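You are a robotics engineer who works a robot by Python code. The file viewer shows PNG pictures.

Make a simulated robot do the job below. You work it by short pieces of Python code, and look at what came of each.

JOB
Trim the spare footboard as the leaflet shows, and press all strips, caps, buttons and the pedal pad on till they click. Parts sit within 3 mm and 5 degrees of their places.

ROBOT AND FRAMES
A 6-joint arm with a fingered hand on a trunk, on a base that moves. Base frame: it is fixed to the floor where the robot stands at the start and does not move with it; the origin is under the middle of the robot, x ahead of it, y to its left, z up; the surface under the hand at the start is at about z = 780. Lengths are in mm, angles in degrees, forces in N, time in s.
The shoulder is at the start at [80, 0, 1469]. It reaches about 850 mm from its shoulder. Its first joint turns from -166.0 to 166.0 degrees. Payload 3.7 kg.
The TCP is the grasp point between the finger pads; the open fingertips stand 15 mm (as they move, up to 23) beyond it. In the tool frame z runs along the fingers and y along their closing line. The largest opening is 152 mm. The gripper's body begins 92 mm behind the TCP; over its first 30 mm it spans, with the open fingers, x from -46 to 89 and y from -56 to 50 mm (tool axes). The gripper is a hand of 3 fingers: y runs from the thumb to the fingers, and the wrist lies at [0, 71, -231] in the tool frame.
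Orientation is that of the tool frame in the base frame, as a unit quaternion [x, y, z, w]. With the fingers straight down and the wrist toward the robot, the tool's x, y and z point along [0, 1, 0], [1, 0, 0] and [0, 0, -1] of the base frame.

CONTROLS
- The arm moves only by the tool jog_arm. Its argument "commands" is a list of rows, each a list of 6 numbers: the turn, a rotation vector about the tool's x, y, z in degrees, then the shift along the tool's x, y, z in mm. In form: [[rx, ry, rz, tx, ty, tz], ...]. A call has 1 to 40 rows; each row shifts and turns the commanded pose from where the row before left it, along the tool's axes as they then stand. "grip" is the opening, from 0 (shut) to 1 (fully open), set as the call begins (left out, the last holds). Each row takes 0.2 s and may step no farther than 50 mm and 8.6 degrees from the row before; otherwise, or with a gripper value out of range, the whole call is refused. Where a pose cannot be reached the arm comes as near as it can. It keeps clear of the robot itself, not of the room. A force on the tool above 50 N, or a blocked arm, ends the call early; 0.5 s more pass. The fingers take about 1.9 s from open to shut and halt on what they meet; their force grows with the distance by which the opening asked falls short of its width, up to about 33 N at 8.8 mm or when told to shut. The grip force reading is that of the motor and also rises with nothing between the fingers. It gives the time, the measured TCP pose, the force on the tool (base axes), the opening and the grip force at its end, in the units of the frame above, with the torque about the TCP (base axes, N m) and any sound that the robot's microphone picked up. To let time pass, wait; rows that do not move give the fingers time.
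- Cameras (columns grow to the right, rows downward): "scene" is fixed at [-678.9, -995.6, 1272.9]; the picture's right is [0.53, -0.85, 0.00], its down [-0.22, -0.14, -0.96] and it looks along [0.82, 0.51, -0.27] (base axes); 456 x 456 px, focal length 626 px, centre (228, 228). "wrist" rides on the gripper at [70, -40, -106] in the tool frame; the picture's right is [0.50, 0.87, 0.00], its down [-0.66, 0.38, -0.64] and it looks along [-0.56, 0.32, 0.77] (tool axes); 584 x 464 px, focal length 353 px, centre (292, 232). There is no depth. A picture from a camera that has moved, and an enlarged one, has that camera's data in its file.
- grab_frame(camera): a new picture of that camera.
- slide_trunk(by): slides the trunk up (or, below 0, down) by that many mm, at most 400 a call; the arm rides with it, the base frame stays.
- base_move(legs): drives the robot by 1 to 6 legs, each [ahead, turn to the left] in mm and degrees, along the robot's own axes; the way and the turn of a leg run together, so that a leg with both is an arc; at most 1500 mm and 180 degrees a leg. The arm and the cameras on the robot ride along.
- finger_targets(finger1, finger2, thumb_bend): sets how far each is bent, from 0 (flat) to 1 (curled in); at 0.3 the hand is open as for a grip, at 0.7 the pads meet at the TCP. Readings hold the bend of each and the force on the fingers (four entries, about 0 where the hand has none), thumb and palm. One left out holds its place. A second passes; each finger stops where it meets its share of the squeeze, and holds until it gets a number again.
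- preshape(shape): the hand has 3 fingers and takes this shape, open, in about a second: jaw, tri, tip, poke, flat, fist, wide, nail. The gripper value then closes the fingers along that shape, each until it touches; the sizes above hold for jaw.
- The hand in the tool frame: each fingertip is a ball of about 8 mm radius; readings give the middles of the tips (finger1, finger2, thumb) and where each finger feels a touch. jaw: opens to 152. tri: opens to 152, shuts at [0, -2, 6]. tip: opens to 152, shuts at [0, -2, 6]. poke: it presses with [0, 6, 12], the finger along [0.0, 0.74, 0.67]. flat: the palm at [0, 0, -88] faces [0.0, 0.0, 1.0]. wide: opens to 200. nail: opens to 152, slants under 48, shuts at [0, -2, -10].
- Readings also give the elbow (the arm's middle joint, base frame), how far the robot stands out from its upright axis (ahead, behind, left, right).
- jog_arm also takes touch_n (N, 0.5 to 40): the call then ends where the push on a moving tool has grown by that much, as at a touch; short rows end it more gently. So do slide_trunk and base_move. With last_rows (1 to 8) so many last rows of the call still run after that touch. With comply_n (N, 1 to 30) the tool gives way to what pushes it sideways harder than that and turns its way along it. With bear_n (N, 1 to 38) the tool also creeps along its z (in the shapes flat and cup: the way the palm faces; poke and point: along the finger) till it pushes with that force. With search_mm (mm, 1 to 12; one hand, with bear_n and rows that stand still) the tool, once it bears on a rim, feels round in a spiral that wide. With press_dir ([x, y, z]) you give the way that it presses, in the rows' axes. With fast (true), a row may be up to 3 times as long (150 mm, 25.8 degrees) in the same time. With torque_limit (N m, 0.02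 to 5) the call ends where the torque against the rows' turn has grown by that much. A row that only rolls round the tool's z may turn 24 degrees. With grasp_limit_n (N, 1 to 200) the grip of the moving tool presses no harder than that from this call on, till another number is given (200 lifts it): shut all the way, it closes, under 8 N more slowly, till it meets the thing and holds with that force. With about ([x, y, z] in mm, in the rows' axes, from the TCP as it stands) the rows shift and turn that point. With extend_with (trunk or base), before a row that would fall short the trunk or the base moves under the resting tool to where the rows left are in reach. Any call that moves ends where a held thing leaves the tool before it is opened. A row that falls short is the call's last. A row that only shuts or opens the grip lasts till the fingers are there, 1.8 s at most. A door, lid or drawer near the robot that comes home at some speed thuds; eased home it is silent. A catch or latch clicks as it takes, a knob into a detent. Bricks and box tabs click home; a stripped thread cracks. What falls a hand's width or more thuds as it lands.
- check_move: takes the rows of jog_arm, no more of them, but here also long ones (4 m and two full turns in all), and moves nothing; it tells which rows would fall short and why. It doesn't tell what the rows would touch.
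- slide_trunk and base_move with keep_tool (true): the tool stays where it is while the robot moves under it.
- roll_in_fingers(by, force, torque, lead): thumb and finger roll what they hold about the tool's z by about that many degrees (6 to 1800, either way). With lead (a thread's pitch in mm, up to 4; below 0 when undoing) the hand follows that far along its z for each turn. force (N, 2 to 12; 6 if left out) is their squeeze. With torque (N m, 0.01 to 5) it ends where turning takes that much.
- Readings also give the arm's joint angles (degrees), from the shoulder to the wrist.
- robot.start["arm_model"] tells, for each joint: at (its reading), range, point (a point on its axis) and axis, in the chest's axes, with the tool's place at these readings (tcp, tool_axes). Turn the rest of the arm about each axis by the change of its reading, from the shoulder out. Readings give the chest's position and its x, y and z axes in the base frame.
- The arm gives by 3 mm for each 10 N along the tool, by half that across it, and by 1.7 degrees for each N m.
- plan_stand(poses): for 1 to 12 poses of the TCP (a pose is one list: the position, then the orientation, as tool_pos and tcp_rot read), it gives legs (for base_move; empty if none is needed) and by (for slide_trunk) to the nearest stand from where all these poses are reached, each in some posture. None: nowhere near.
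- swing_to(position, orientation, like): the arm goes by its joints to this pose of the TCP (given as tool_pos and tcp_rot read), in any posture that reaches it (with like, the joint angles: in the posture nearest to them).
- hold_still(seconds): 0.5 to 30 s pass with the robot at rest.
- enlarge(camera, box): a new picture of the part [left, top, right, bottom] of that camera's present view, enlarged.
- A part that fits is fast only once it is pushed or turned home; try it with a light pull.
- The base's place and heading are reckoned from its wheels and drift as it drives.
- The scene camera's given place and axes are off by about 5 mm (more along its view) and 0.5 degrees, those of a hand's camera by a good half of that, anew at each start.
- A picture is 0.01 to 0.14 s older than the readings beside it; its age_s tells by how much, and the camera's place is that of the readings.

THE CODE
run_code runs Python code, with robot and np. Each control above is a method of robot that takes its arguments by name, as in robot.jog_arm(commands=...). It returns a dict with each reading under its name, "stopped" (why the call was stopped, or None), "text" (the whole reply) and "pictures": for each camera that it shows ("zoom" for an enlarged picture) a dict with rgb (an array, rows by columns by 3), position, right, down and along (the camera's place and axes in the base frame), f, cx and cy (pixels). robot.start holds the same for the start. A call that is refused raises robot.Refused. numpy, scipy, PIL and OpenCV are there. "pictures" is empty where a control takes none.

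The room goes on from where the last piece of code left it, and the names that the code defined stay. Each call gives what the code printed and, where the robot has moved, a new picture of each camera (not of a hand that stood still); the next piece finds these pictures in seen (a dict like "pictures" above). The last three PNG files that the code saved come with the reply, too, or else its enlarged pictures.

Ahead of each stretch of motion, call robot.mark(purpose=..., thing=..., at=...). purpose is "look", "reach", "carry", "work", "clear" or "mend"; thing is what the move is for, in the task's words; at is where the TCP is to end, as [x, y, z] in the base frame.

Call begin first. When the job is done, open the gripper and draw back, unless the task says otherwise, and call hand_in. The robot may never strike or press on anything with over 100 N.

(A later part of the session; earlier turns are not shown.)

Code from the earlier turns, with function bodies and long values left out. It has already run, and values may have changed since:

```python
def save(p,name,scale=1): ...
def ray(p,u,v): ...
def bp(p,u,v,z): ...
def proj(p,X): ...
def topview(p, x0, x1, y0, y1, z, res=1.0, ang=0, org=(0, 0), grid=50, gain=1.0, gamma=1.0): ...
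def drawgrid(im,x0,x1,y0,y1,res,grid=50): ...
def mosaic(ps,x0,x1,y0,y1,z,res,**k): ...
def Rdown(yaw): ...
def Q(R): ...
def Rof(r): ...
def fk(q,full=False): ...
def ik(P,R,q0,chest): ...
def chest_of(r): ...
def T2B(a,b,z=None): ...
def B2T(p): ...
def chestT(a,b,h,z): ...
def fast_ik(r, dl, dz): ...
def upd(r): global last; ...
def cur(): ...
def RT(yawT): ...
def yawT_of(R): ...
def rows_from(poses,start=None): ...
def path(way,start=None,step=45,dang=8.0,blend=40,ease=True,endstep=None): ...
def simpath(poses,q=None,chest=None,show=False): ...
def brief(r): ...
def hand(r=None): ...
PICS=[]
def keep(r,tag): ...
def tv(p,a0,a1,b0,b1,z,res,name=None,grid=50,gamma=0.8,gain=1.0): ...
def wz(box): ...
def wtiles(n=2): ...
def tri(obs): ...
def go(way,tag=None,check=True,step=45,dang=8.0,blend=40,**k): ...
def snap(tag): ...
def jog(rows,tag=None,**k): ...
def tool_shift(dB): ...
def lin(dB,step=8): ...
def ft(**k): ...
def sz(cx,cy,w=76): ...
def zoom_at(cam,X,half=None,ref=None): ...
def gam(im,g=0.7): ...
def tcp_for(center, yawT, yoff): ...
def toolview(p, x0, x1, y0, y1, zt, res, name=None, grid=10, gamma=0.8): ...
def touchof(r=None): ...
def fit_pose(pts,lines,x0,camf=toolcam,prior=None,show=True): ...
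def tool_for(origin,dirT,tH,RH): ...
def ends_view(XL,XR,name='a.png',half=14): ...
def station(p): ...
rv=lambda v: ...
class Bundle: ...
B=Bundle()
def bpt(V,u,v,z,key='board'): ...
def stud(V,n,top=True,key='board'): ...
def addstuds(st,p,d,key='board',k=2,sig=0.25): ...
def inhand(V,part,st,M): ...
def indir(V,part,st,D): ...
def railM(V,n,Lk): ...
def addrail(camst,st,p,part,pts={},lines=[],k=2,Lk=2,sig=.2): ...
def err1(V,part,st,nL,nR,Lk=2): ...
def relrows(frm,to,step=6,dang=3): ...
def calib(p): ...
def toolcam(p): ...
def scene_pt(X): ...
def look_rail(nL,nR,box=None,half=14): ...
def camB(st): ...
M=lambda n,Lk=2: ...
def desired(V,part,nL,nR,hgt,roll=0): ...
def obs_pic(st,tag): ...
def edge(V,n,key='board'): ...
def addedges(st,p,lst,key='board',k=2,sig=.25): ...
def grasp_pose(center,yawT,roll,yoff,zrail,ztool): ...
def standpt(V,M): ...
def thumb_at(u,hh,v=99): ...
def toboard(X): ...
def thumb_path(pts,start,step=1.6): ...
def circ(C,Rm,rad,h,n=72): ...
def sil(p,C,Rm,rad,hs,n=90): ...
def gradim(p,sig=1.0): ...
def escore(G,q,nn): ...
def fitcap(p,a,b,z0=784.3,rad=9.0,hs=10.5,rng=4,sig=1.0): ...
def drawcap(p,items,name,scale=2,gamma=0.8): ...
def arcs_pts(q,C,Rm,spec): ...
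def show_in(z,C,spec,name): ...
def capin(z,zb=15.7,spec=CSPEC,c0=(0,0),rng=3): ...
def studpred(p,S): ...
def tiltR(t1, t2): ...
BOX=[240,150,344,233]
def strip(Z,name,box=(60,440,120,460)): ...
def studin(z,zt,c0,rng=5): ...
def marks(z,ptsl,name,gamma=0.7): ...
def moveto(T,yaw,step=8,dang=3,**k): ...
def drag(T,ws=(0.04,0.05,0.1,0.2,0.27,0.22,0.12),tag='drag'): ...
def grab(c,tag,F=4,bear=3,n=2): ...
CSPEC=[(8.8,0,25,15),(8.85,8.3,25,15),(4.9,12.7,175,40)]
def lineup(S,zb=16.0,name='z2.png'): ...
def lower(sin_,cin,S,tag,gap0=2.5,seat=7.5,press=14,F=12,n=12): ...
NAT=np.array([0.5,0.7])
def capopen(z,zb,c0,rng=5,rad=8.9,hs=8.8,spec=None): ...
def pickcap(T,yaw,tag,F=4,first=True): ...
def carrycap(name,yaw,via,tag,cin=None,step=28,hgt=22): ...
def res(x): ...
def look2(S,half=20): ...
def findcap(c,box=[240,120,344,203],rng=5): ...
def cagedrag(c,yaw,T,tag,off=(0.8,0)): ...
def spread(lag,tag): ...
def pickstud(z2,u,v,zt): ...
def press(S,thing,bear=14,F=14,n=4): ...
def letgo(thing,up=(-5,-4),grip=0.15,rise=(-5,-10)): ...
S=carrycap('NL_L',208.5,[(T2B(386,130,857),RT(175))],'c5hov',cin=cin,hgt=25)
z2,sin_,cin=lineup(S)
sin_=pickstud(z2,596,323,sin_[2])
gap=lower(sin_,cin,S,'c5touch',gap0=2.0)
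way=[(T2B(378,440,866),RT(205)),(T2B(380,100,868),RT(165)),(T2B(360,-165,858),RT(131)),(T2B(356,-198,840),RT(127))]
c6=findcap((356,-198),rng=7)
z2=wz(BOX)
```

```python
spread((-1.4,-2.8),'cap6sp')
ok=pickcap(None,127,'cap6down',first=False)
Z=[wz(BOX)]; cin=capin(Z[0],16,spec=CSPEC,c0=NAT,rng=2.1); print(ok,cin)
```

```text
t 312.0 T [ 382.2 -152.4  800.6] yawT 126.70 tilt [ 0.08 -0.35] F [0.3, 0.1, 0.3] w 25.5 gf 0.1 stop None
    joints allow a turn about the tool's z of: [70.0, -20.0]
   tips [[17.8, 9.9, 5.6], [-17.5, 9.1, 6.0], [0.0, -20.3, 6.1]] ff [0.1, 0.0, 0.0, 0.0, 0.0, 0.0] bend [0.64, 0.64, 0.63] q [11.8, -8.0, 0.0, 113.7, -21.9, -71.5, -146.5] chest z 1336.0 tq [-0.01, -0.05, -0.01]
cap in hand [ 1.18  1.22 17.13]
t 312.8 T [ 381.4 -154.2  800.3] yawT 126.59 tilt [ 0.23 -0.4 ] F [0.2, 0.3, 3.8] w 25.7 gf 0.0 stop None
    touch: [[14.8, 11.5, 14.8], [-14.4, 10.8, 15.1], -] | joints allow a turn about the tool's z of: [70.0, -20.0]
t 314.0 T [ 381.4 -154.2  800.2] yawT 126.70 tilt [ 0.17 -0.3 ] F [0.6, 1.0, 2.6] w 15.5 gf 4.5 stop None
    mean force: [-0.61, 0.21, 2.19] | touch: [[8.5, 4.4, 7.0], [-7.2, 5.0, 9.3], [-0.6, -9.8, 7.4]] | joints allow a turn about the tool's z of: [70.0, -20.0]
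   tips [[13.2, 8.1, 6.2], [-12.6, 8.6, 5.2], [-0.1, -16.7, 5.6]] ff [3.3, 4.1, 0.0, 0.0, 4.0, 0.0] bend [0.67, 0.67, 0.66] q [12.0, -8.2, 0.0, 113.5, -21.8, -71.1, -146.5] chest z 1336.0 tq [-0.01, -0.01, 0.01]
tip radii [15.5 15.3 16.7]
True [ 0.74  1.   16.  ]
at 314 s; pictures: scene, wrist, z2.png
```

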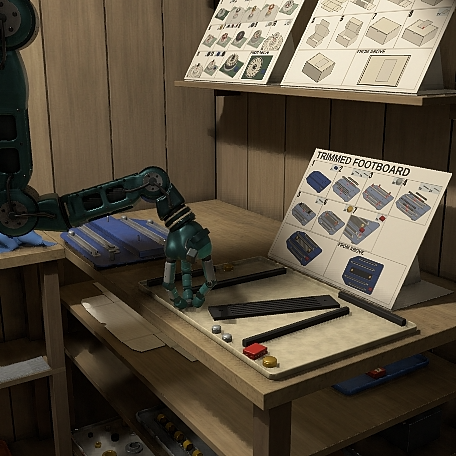

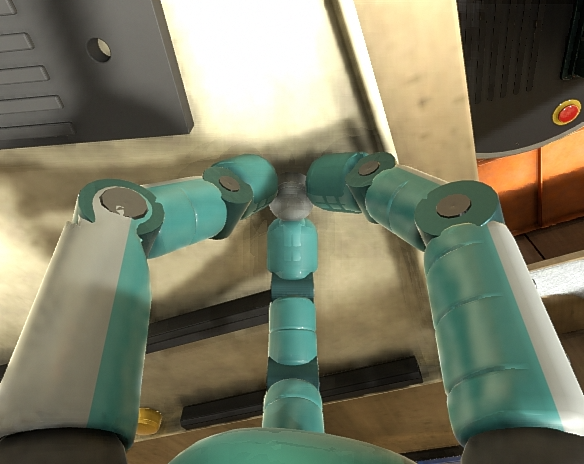

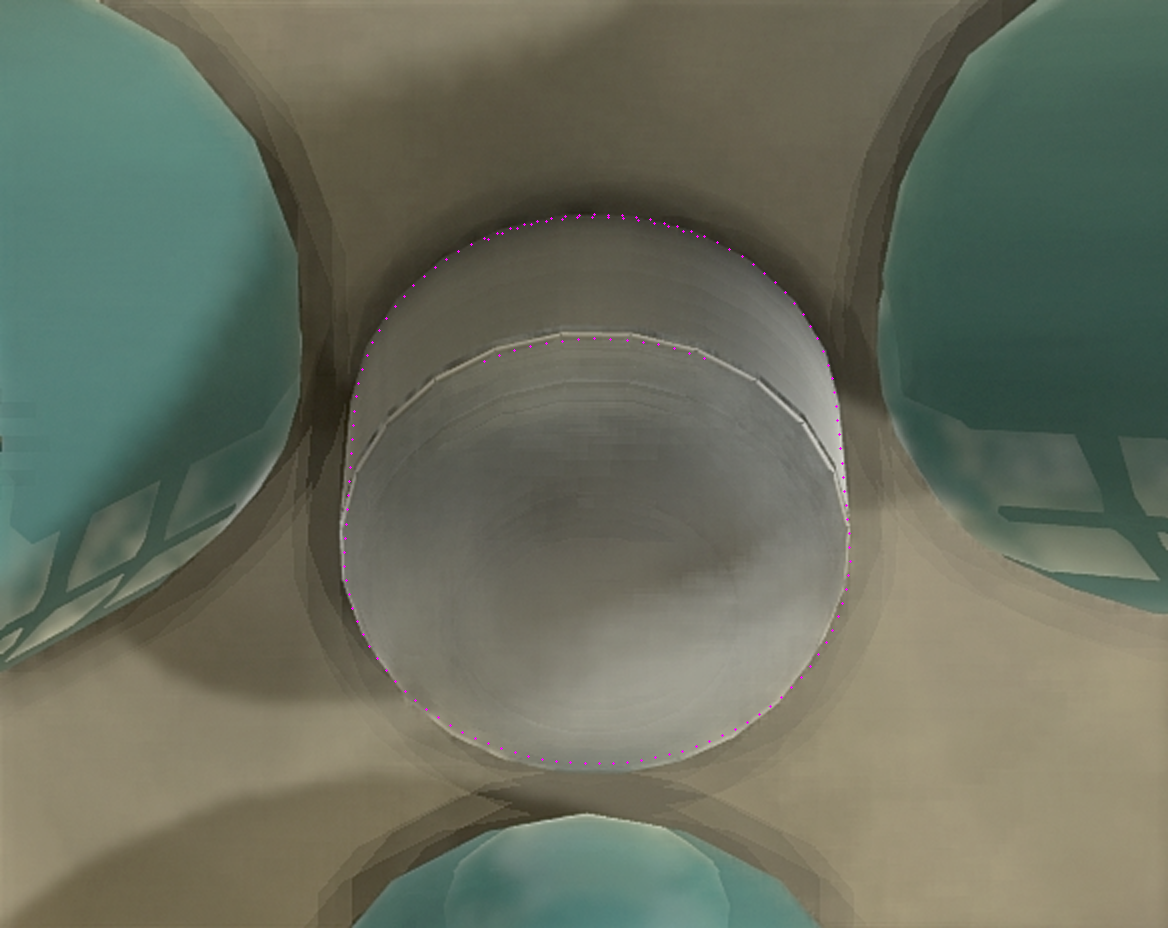

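```python
S=carrycap('NS_R',148.5,[(T2B(385,110,860),RT(142)),(T2B(368,200,860),RT(148))],'c6hov',cin=cin,hgt=27)
z2,sin_,cin=lineup(S)
zp=zoom_at('wrist',T2B(338,157,832),half=70); save(zp,'z1.png',2)
tv(calib(PICS[-1]),295,385,120,230,832,0.11,'tv.png',grid=10)
```

```text
{'err': np.float64(0.0), 'elbow_z': 993, 'j6': -111, 'j7': 149, 'q': array([ -66.89,    2.29,    0.  ,  115.68,  -43.54, -110.95, -108.93])}
t 318.3 T [321.  206.  857.1] yawT 148.49 tilt [-0.16  0.01] F [-0.1, 1.0, -0.3] w 16.4 gf 4.1 stop None
    touch: [[7.9, 4.4, 7.4], [-8.5, 3.8, 7.2], [-0.1, -8.9, 8.4]] | joints allow a turn about the tool's z of: [0.0, -70.0]
   tips [[13.1, 7.3, 5.8], [-13.1, 7.9, 5.8], [-0.1, -14.5, 6.1]] ff [1.8, 2.4, 0.0, 0.0, 2.7, 0.1] bend [0.67, 0.67, 0.66] q [-67.0, 1.9, 0.0, 115.7, -43.4, -110.8, -108.6] chest z 1336.0 tq [-0.01, -0.01, -0.01]
stud [ 1.44 -0.08 42.06] pred [ 1.19 -0.28 42.06] cap [ 2.08  0.46 16.  ]
at 318 s; pictures: scene, wrist, z2.png, z1.png, tv.png
```

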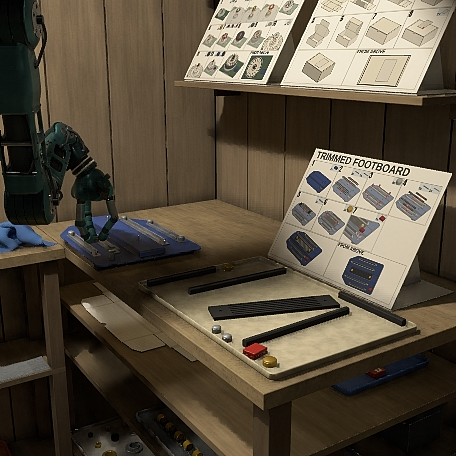

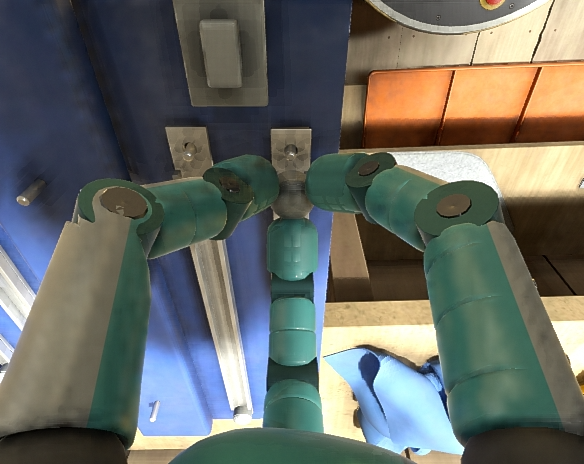

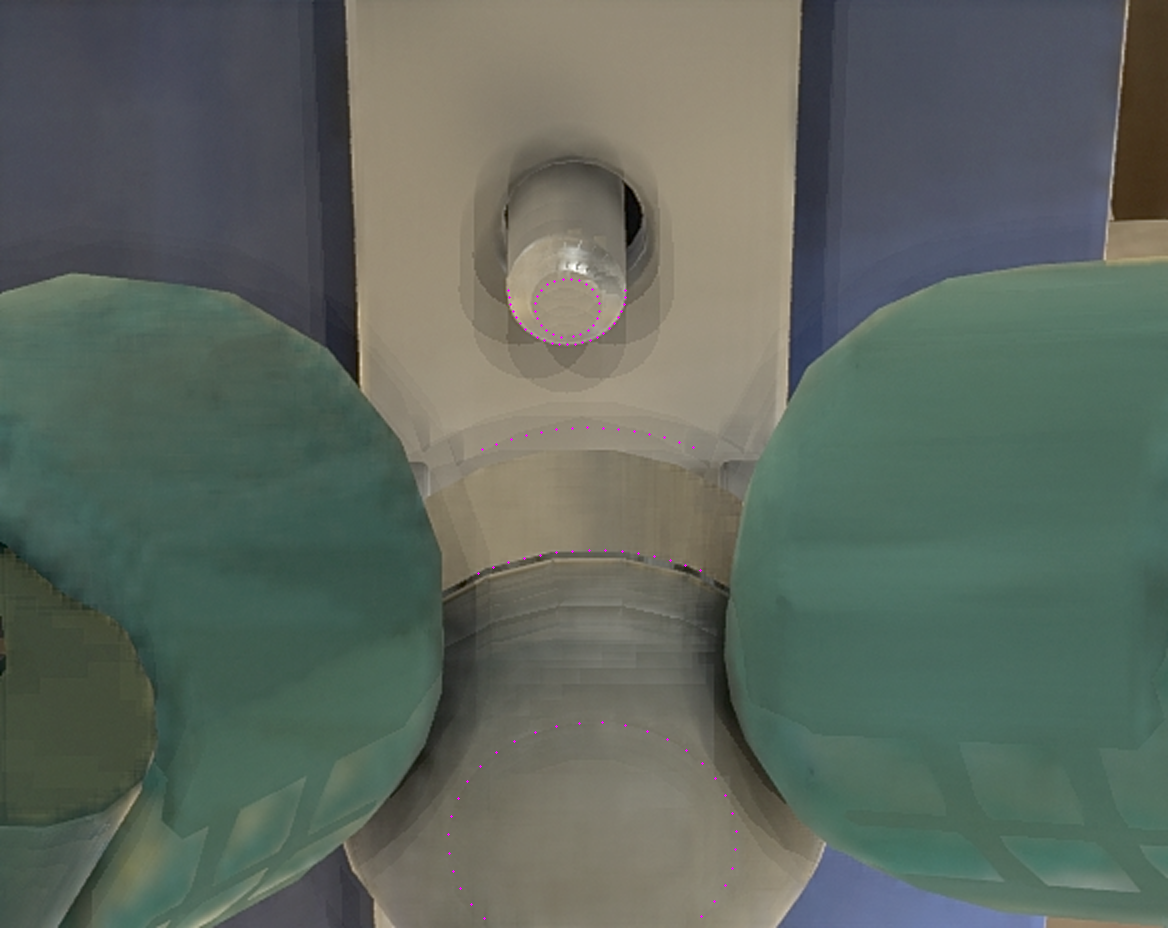

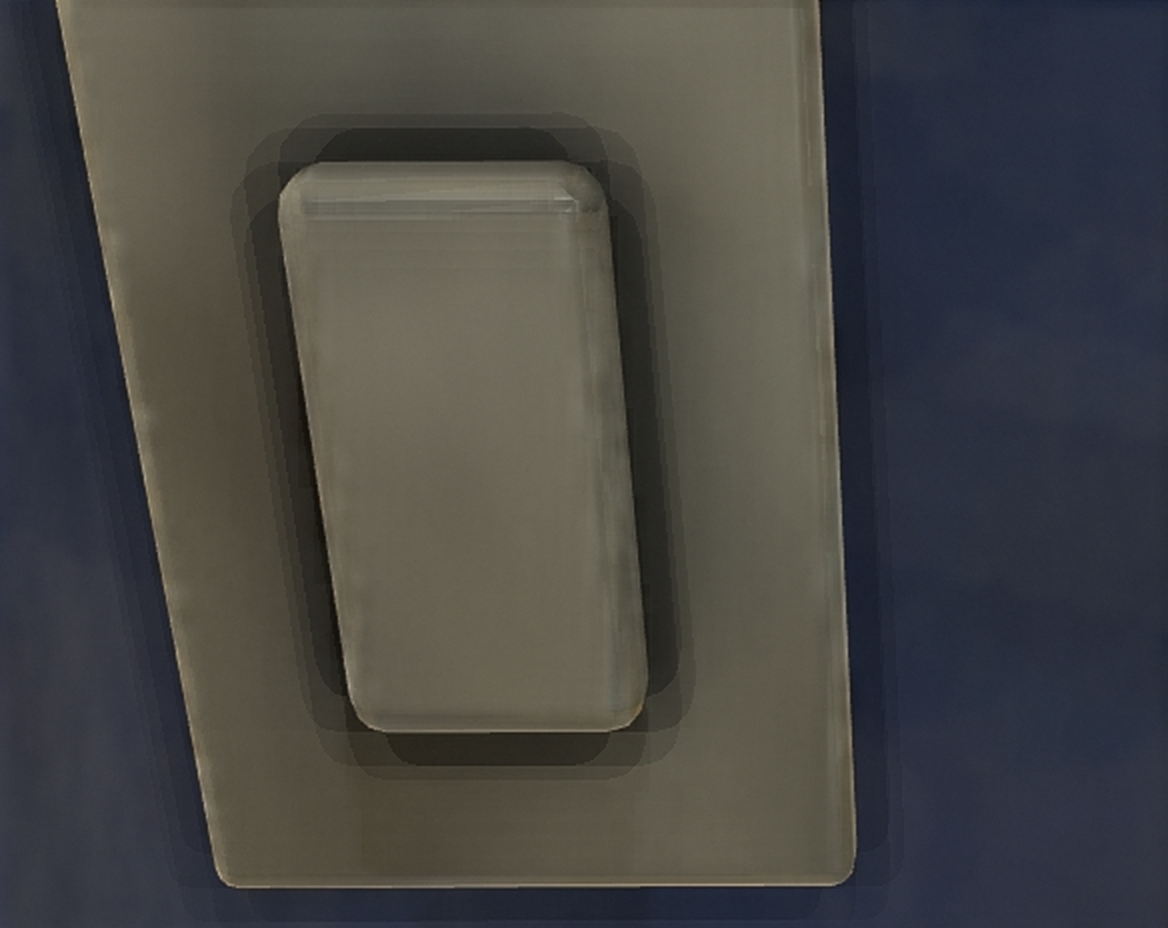

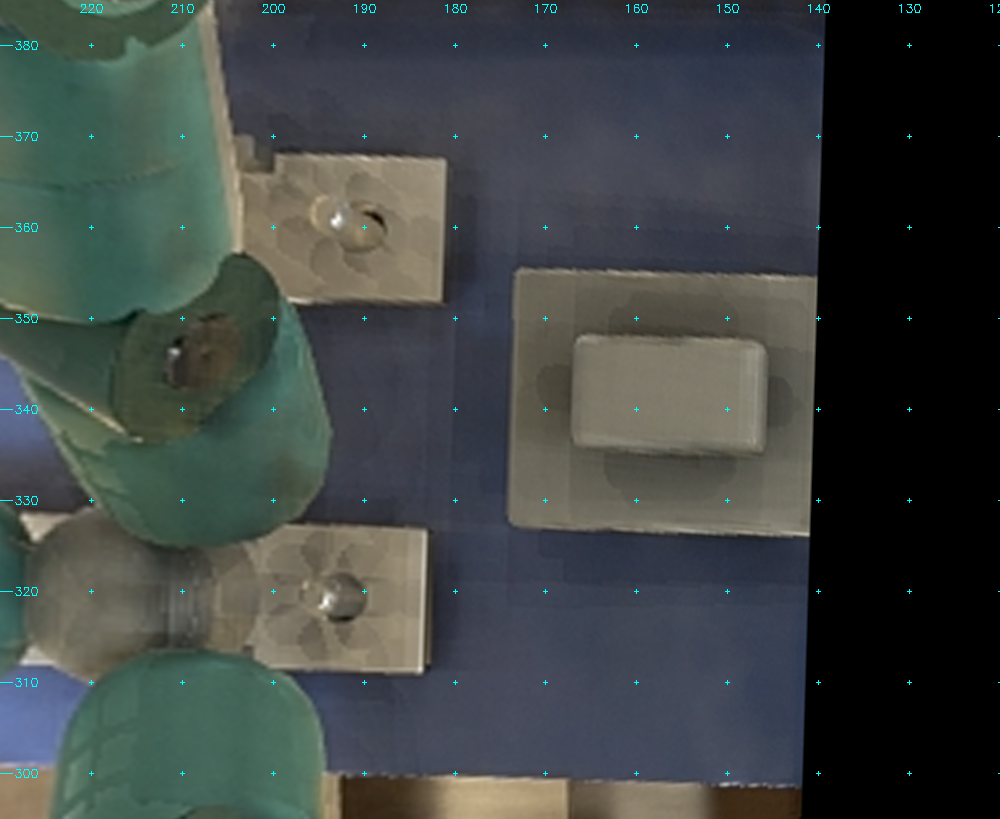

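```python
ZP1=zp; cin=cin-0.7*np.array([.868,-.496,0])
gap=lower(sin_,cin,S,'c6touch',gap0=2.0)
ok=False
if gap<5.0: ok=press(S,'grey cap',n=4); print(ok)
zw,z=look2(S)
```

```text
t 319.6 T [321.4 203.6 832.5] yawT 148.49 tilt [-0.25 -0.07] F [-0.2, -1.0, -0.5] w 16.2 gf 3.7 stop None
    touch: [[7.6, 3.4, 8.7], [-8.1, 4.0, 8.5], [-0.3, -8.8, 8.2]] | joints allow a turn about the tool's z of: [10.0, -70.0]
t 321.8 T [321.8 206.  825.7] yawT 148.49 tilt [-0.16  0.01] F [-0.6, 0.3, 1.1] w 16.3 gf 3.6 stop stopped in row 9: the force on the tool changed by as much as was asked; the commanded pose now lies on the row's line, as far along as the tool got
    touch: [[7.2, 4.0, 7.9], [-8.5, 4.0, 7.5], [0.0, -9.0, 8.5]] | joints allow a turn about the tool's z of: [10.0, -70.0] | stopped in row 9: the force on the tool changed by as much as was asked; the commanded pose now lies on the row's line, as far along as the tool got
bottom above seat 2.5
   tips [[13.1, 7.3, 5.8], [-12.8, 6.7, 6.3], [-0.1, -14.9, 5.4]] ff [2.4, 2.7, 0.0, 0.0, 2.9, 0.0] bend [0.67, 0.67, 0.66] q [-66.6, 0.4, 0.0, 110.3, -41.7, -105.5, -103.9] chest z 1336.0 tq [0.01, 0.02, -0.04]
t 322.7 T [321.7 206.  825.8] yawT 148.49 tilt [-0.32  0.02] F [-0.1, 0.9, 0.7] w 16.5 gf 14.2 stop None
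    mean force: [-0.47, 0.13, 1.01] | touch: [[6.2, 4.6, 6.6], [-7.3, 4.7, 6.7], [0.8, -8.1, 5.3]] | joints allow a turn about the tool's z of: [10.0, -70.0]
t 324.0 T [319.3 205.7 823.6] yawT 148.49 tilt [0.01 0.16] F [-1.3, -1.0, 14.6] w 17.3 gf 13.5 stop None
    mean force: [-1.35, -0.06, 9.96] | touch: [[8.0, 4.1, 7.4], [-6.7, 3.7, 5.9], [-0.3, -9.1, 6.5]] | joints allow a turn about the tool's z of: [10.0, -70.0] | heard: snap
   tips [[11.0, 6.6, 4.3], [-11.9, 6.8, 4.5], [0.5, -13.9, 4.9]] ff [15.0, 13.9, 0.1, 0.0, 14.8, 0.0] bend [0.68, 0.68, 0.66] q [-66.8, 0.3, 0.0, 109.8, -41.7, -105.0, -103.3] chest z 1336.8 tq [-0.04, 0.0, 0.02]
True
at 324 s; pictures: scene, wrist, z2.png, z1.png
```

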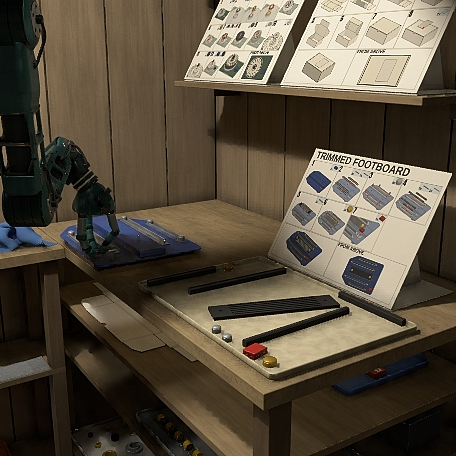

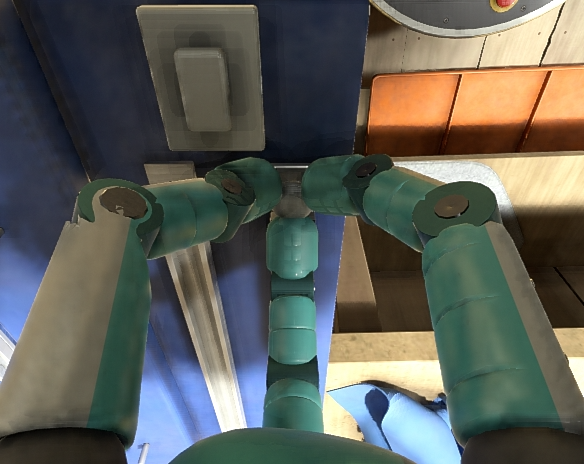

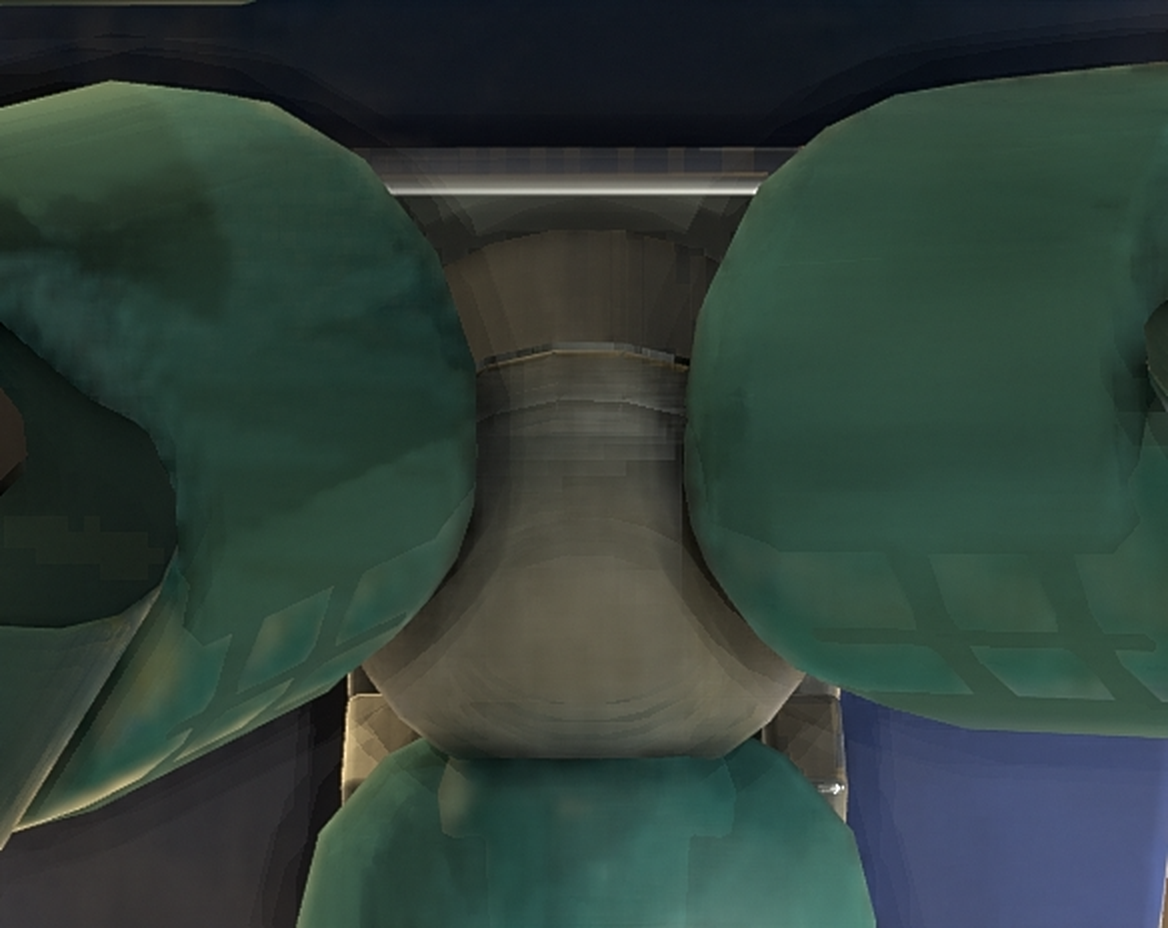

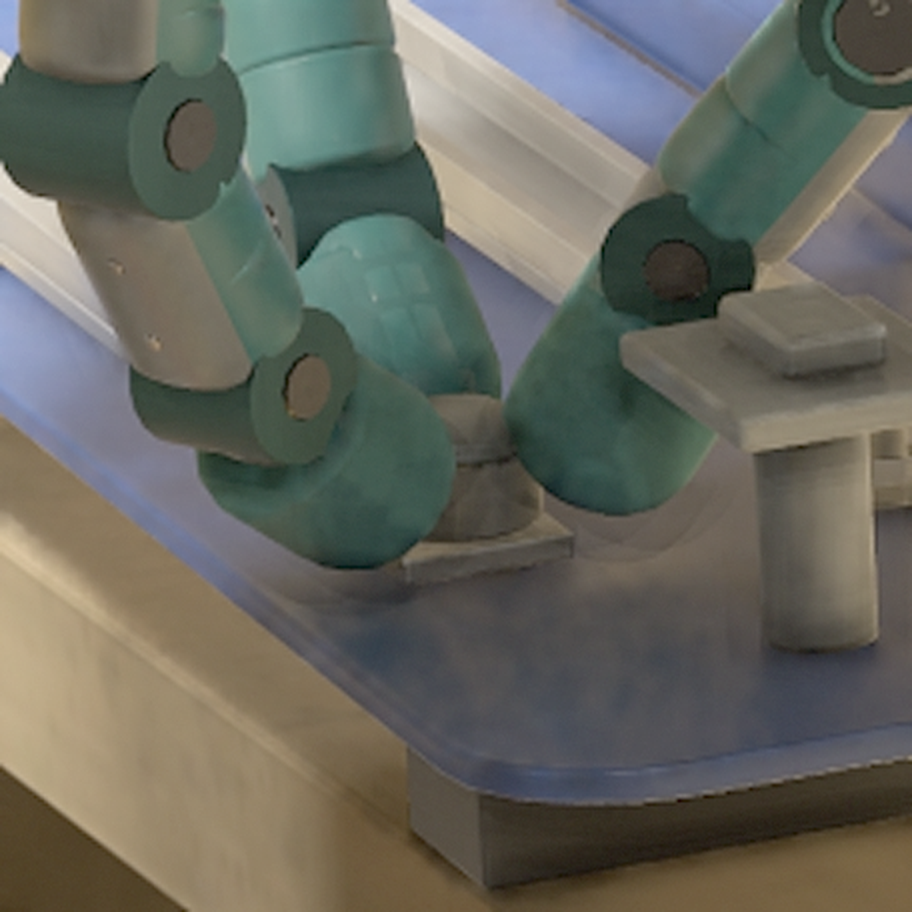

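```python
ZP2=wz([110,0,310,159]); ZPS=zoom_at('scene',scene_pt(T2B(341,156,828)),half=20)
r=letgo('grey cap',grip=0.13,rise=(-6,-12,-8))
robot.mark(purpose='reach',thing='grey cap (front rim of the tray)',at=T2B(360,-290,808).tolist())
way=[(T2B(335,205,870),RT(152)),(T2B(372,100,872),RT(148)),(T2B(364,-255,858),RT(121)),(T2B(360,-290,840),RT(117))]
r=go(way,tag='cap7pre',step=48,blend=40,grip=0.06); hand()
c7=findcap((360,-290),rng=7)
tv(calib(PICS[-1]),325,465,-420,-230,790,0.19,'tv.png',grid=10)
```

```text
t 324.9 T [319.2 205.9 828.1] yawT 148.49 tilt [-0.08  0.09] F [-0.3, 0.8, 4.8] w 15.6 gf 11.1 stop None
    touch: [[6.5, 3.6, 11.0], [-5.3, 4.1, 11.0], [0.0, -7.7, 9.5]] | joints allow a turn about the tool's z of: [10.0, -70.0]
t 326.1 T [320.9 206.2 828.6] yawT 148.49 tilt [-0.08  0.09] F [0.2, 0.3, 0.6] w 18.2 gf 0.0 stop None
    mean force: [0.33, -0.03, 0.96] | touch: [-, -, [-0.3, -7.7, 8.1]] | joints allow a turn about the tool's z of: [10.0, -70.0]
   tips [[11.1, 5.5, 4.3], [-10.2, 6.3, 3.8], [-0.2, -11.2, 3.6]] ff [0.0, 0.0, 0.0, 0.0, 0.6, 0.0] bend [0.69, 0.69, 0.66] q [-66.9, 0.6, 0.0, 110.8, -41.9, -106.2, -104.2] chest z 1338.1 tq [0.01, -0.01, 0.01]
t 327.0 T [321.3 205.1 852.9] yawT 148.49 tilt [-0.08  0.09] F [0.0, 0.5, 0.8] w 19.7 gf 0.1 stop None
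    joints allow a turn about the tool's z of: [0.0, -70.0]
t 330.1 T [ 359.9 -290.3  838.7] yawT 117.16 tilt [ 0.05 -0.1 ] F [0.2, -0.1, -0.3] w 8.5 gf 0.1 stop None
    joints allow a turn about the tool's z of: [80.0, 0.0]
   tips [[11.2, 5.9, 5.9], [-10.8, 6.5, 6.6], [0.1, -13.4, 6.3]] ff [0.1, 0.1, 0.0, 0.0, 0.0, 0.0] bend [0.68, 0.68, 0.68] q [35.9, 3.7, 0.0, 109.5, -12.2, -74.9, -162.6] chest z 1338.1 tq [0.03, 0.01, -0.03]
cap [ 361.1 -289.7] 0.143 tool [ 360.  -289.9  838.6]
at 330 s; pictures: scene, wrist, z2.png, tv.png
```

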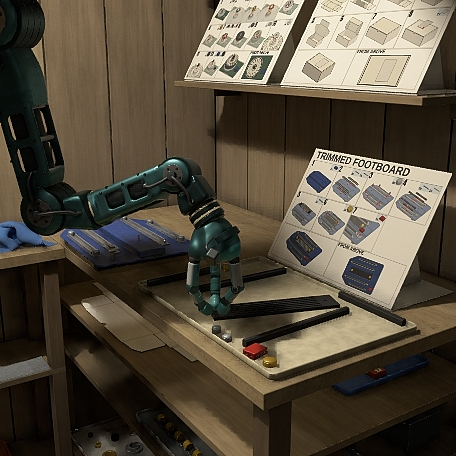

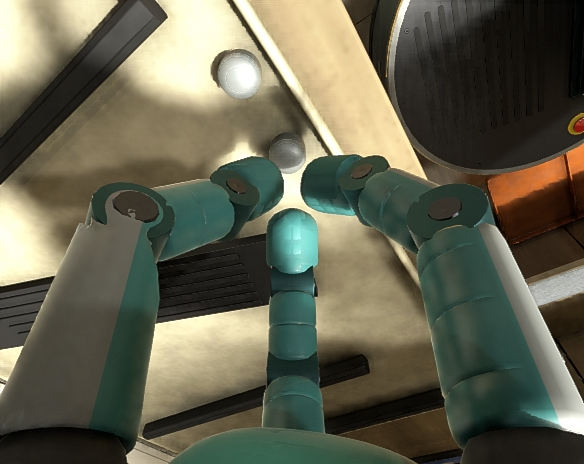

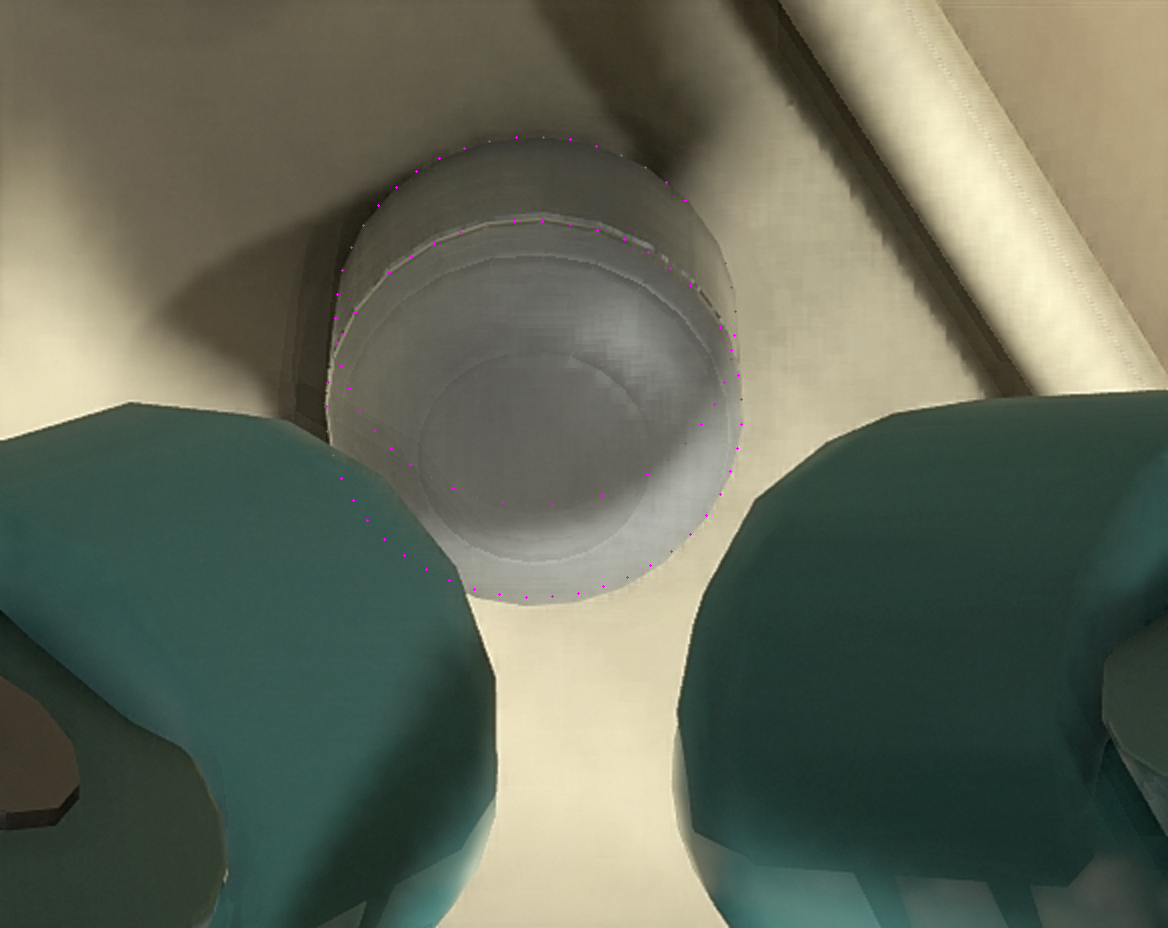

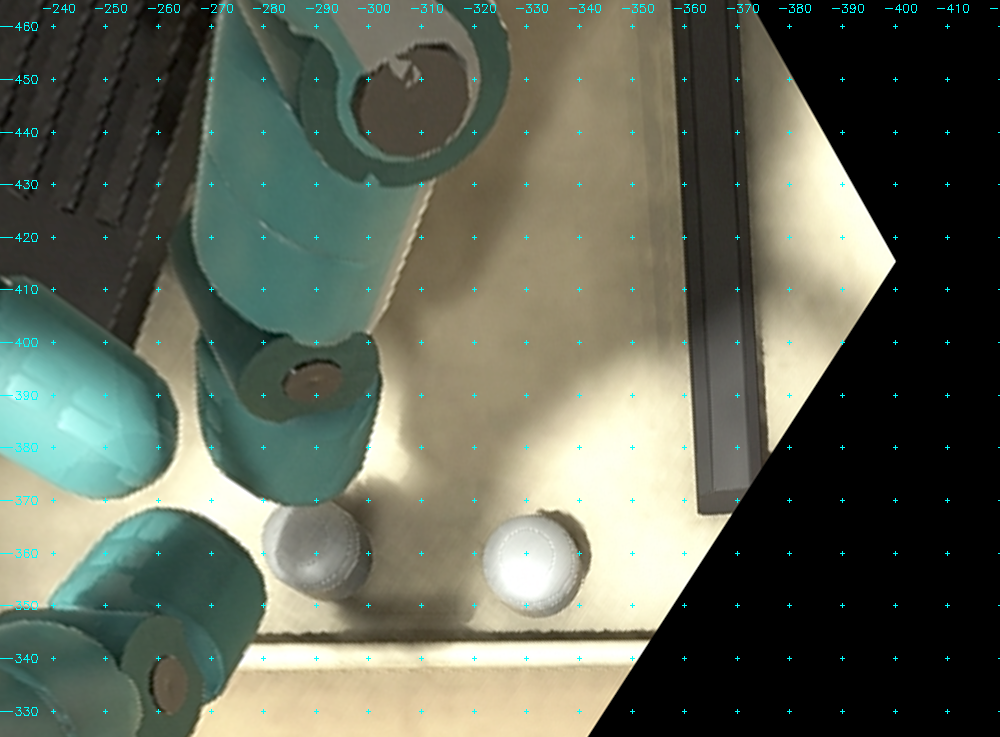

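```python
z8=zoom_at('wrist',T2B(358,-331,790),half=45); c8,s=fitcap(calib(z8),358,-331,z0=783.8,sig=2,hs=8.8,rad=8.9,rng=4); print(c8,s)
Ps,Rs=station(PICS[-1]); Rt=RT(62); Pc=T2B(c7[0]+0.5,c7[1],0)-Rt@np.r_[NAT,0]
poses=path([(Pc+[0,0,822],RT(66)),(Pc+[0,0,812],Rt)],start=(Ps,Rs),step=12,dang=8.3,blend=10); print(simpath(poses+[(Pc+[0,0,800],Rt)]))
r=jog(rows_from(poses,(Ps,Rs)),grip=0.15,tag='cap7b'); hand()
c7=findcap(c7,box=[240,135,344,218],rng=3)
```

```text
[ 357.65 -331.05] 0.183894190656451
{'err': np.float64(0.0), 'elbow_z': 999, 'j6': -95, 'j7': 158, 'q': array([  28.84,   10.76,    0.  ,   91.58,  -39.41,  -93.5 , -104.99])}
t 332.2 T [ 363.  -291.2  813.1] yawT 61.84 tilt [0.12 0.11] F [-0.3, -1.0, -0.2] w 22.0 gf 0.1 stop None
    joints allow a turn about the tool's z of: [30.0, -60.0]
   tips [[17.8, 9.9, 5.9], [-16.3, 8.9, 7.3], [-0.1, -20.4, 5.6]] ff [0.1, 0.0, 0.0, 0.1, 0.0, 0.0] bend [0.64, 0.64, 0.64] q [28.8, 11.5, 0.0, 93.5, -39.5, -95.8, -106.5] chest z 1338.1 tq [-0.01, -0.04, 0.02]
cap [ 363.2 -288.4] 0.172 tool [ 363.2 -290.5  812.8]
at 332 s; pictures: scene, wrist, z2.png
```

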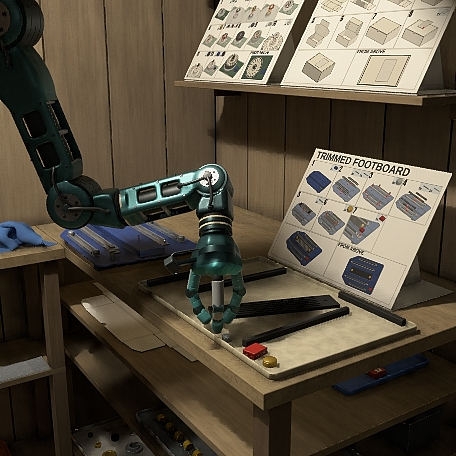

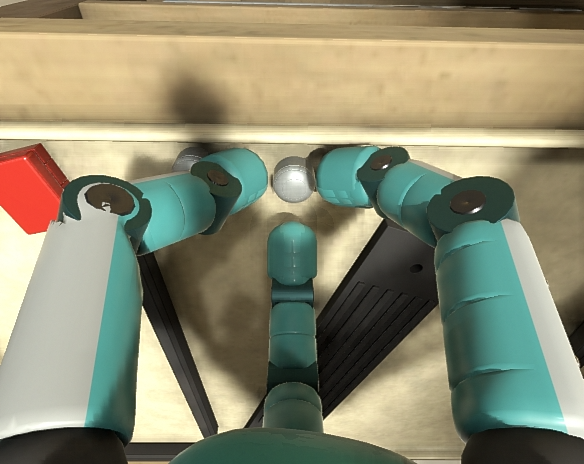

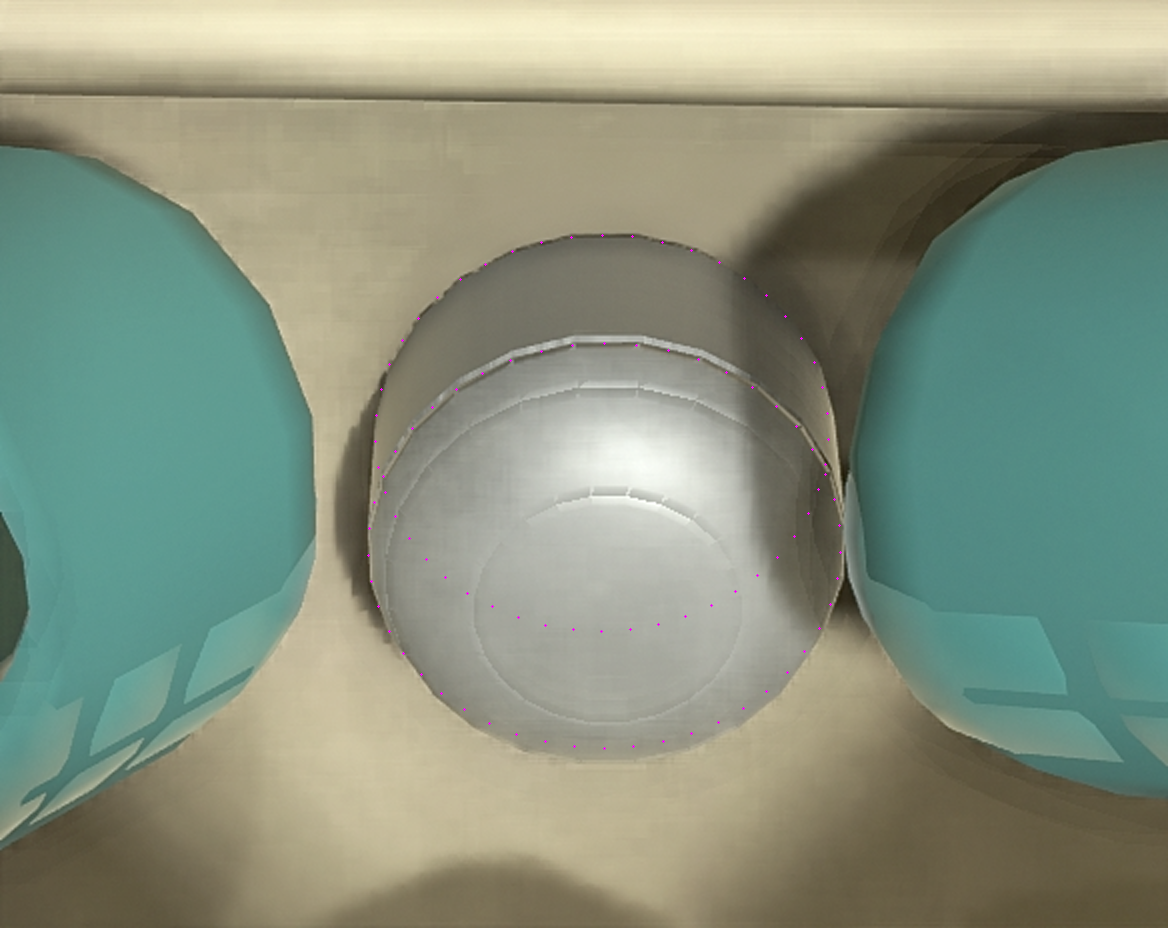

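```python
print(B2T(bp(calib(PICS[-1]),292,140,793)))
ok=pickcap(c7,62,'cap7down')
Z=[wz(BOX)]; cin=capin(Z[0],16,spec=CSPEC,c0=NAT,rng=2.1); print(ok,cin)
```

```text
[ 342.74 -289.82  793.  ]
t 332.9 T [ 362.3 -289.7  800.6] yawT 61.94 tilt [0.   0.11] F [-0.5, 0.0, 0.2] w 22.0 gf 0.2 stop None
    joints allow a turn about the tool's z of: [40.0, -60.0]
cap in hand [ 1.18 -0.14 17.48]
t 333.8 T [ 362.7 -289.1  800.7] yawT 61.94 tilt [0.   0.11] F [1.0, -0.7, 2.0] w 21.6 gf 0.2 stop None
    touch: [[25.0, 7.9, 6.9], -, -] | joints allow a turn about the tool's z of: [40.0, -60.0]
t 335.1 T [ 360.9 -289.9  799.8] yawT 61.94 tilt [0.   0.11] F [-0.1, 0.7, 1.7] w 14.4 gf 3.3 stop None
    mean force: [0.32, -0.25, 2.14] | touch: [[9.2, 5.1, 7.1], [-7.8, 5.2, 8.3], [0.4, -8.7, 7.3]] | joints allow a turn about the tool's z of: [40.0, -60.0]
   tips [[13.0, 8.2, 5.3], [-12.6, 8.2, 6.5], [0.3, -15.2, 5.7]] ff [3.6, 3.8, 0.0, 0.1, 3.0, 0.0] bend [0.66, 0.66, 0.66] q [28.7, 11.1, 0.0, 91.3, -39.3, -93.7, -104.9] chest z 1338.1 tq [-0.01, -0.01, -0.01]
tip radii [15.4 15.  15.2]
True [ 0.86  0.94 16.  ]
at 335 s; pictures: scene, wrist, z2.png
```

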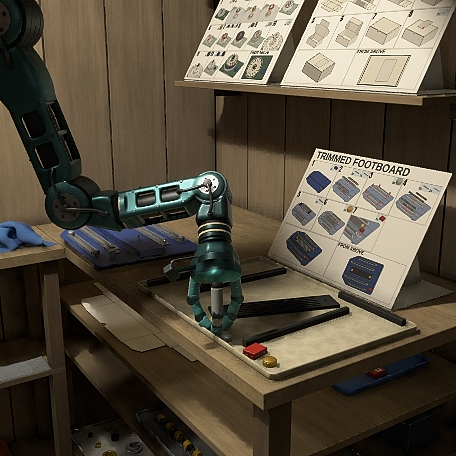

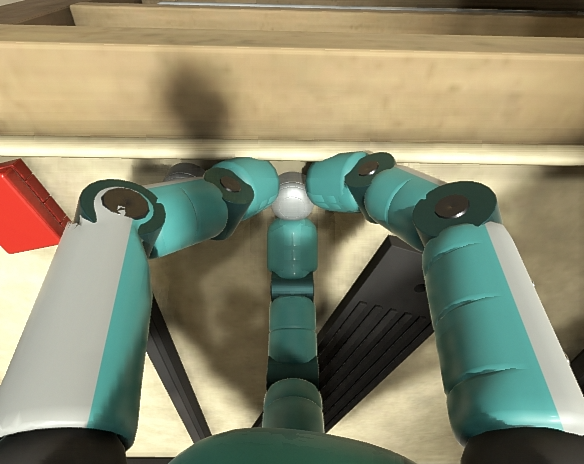

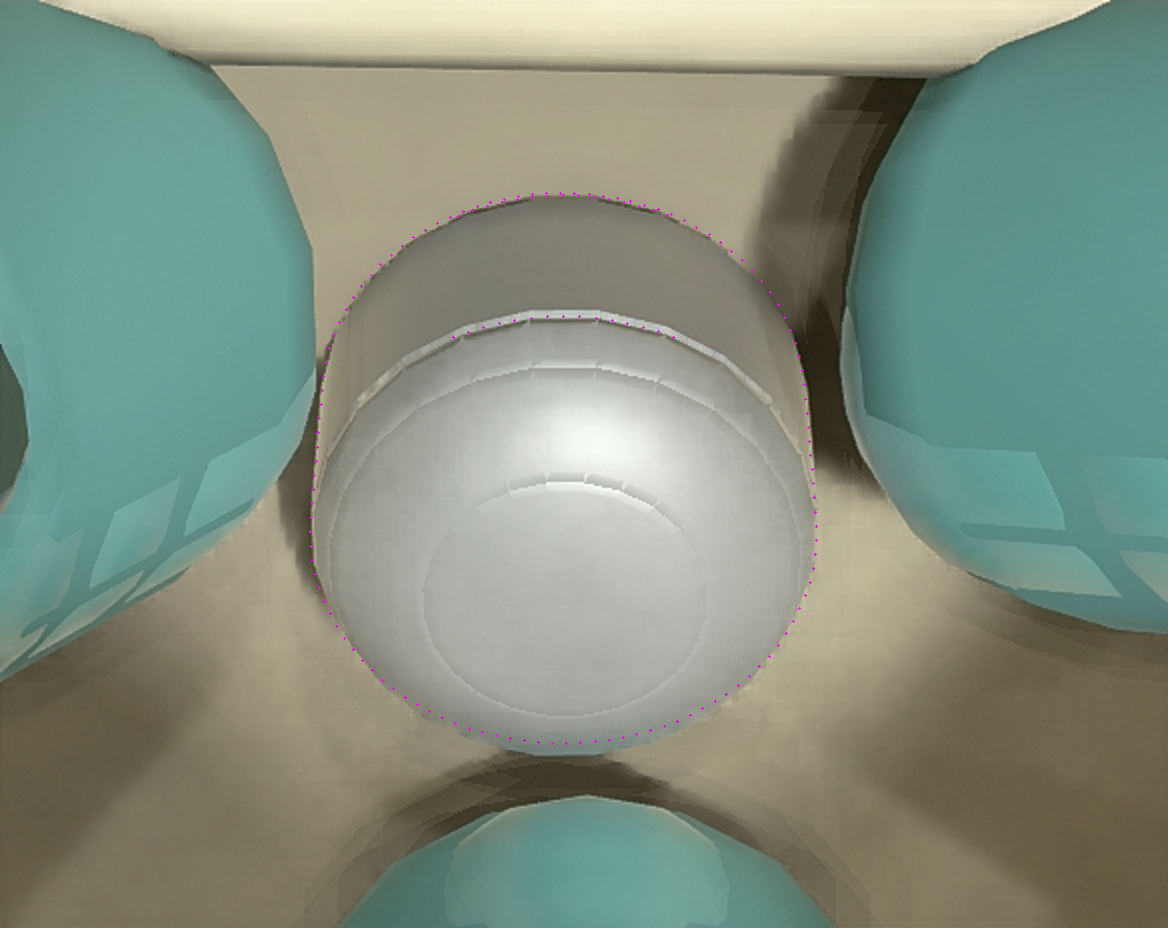

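```python
S=carrycap('FL_R',148.5,[(T2B(400,-180,846),RT(85))],'c7hov',cin=cin,hgt=26)
z2,sin_,cin=lineup(S)
z=zoom_at('scene',scene_pt(stud(B.val,'NS_R')),half=20); save(z,'z1.png',2)
```

```text
{'err': np.float64(0.0), 'elbow_z': 999, 'j6': -102, 'j7': 119, 'q': array([ -44.71,   21.63,    0.  ,   87.7 ,  -36.54,  -91.3 , -119.15])}
t 340.2 T [504.8 202.2 854.1] yawT 148.74 tilt [0. 0.] F [-0.1, -0.8, 0.0] w 12.6 gf 2.9 stop None
    touch: [[6.7, 4.7, 8.0], [-7.5, 4.9, 9.8], [-0.6, -8.8, 7.1]] | joints allow a turn about the tool's z of: [40.0, -50.0]
   tips [[13.0, 8.2, 5.3], [-12.8, 8.4, 6.9], [0.3, -15.2, 5.7]] ff [2.4, 2.6, 0.0, 0.0, 2.1, 0.0] bend [0.66, 0.66, 0.66] q [-44.6, 21.8, 0.0, 87.2, -36.4, -90.8, -119.2] chest z 1338.1 tq [-0.01, -0.01, -0.03]
stud [ 1.28  0.39 39.44] pred [ 1.88  0.24 39.44] cap [ 1.54  0.22 16.  ]
at 340 s; pictures: scene, wrist, z2.png, z1.png
```

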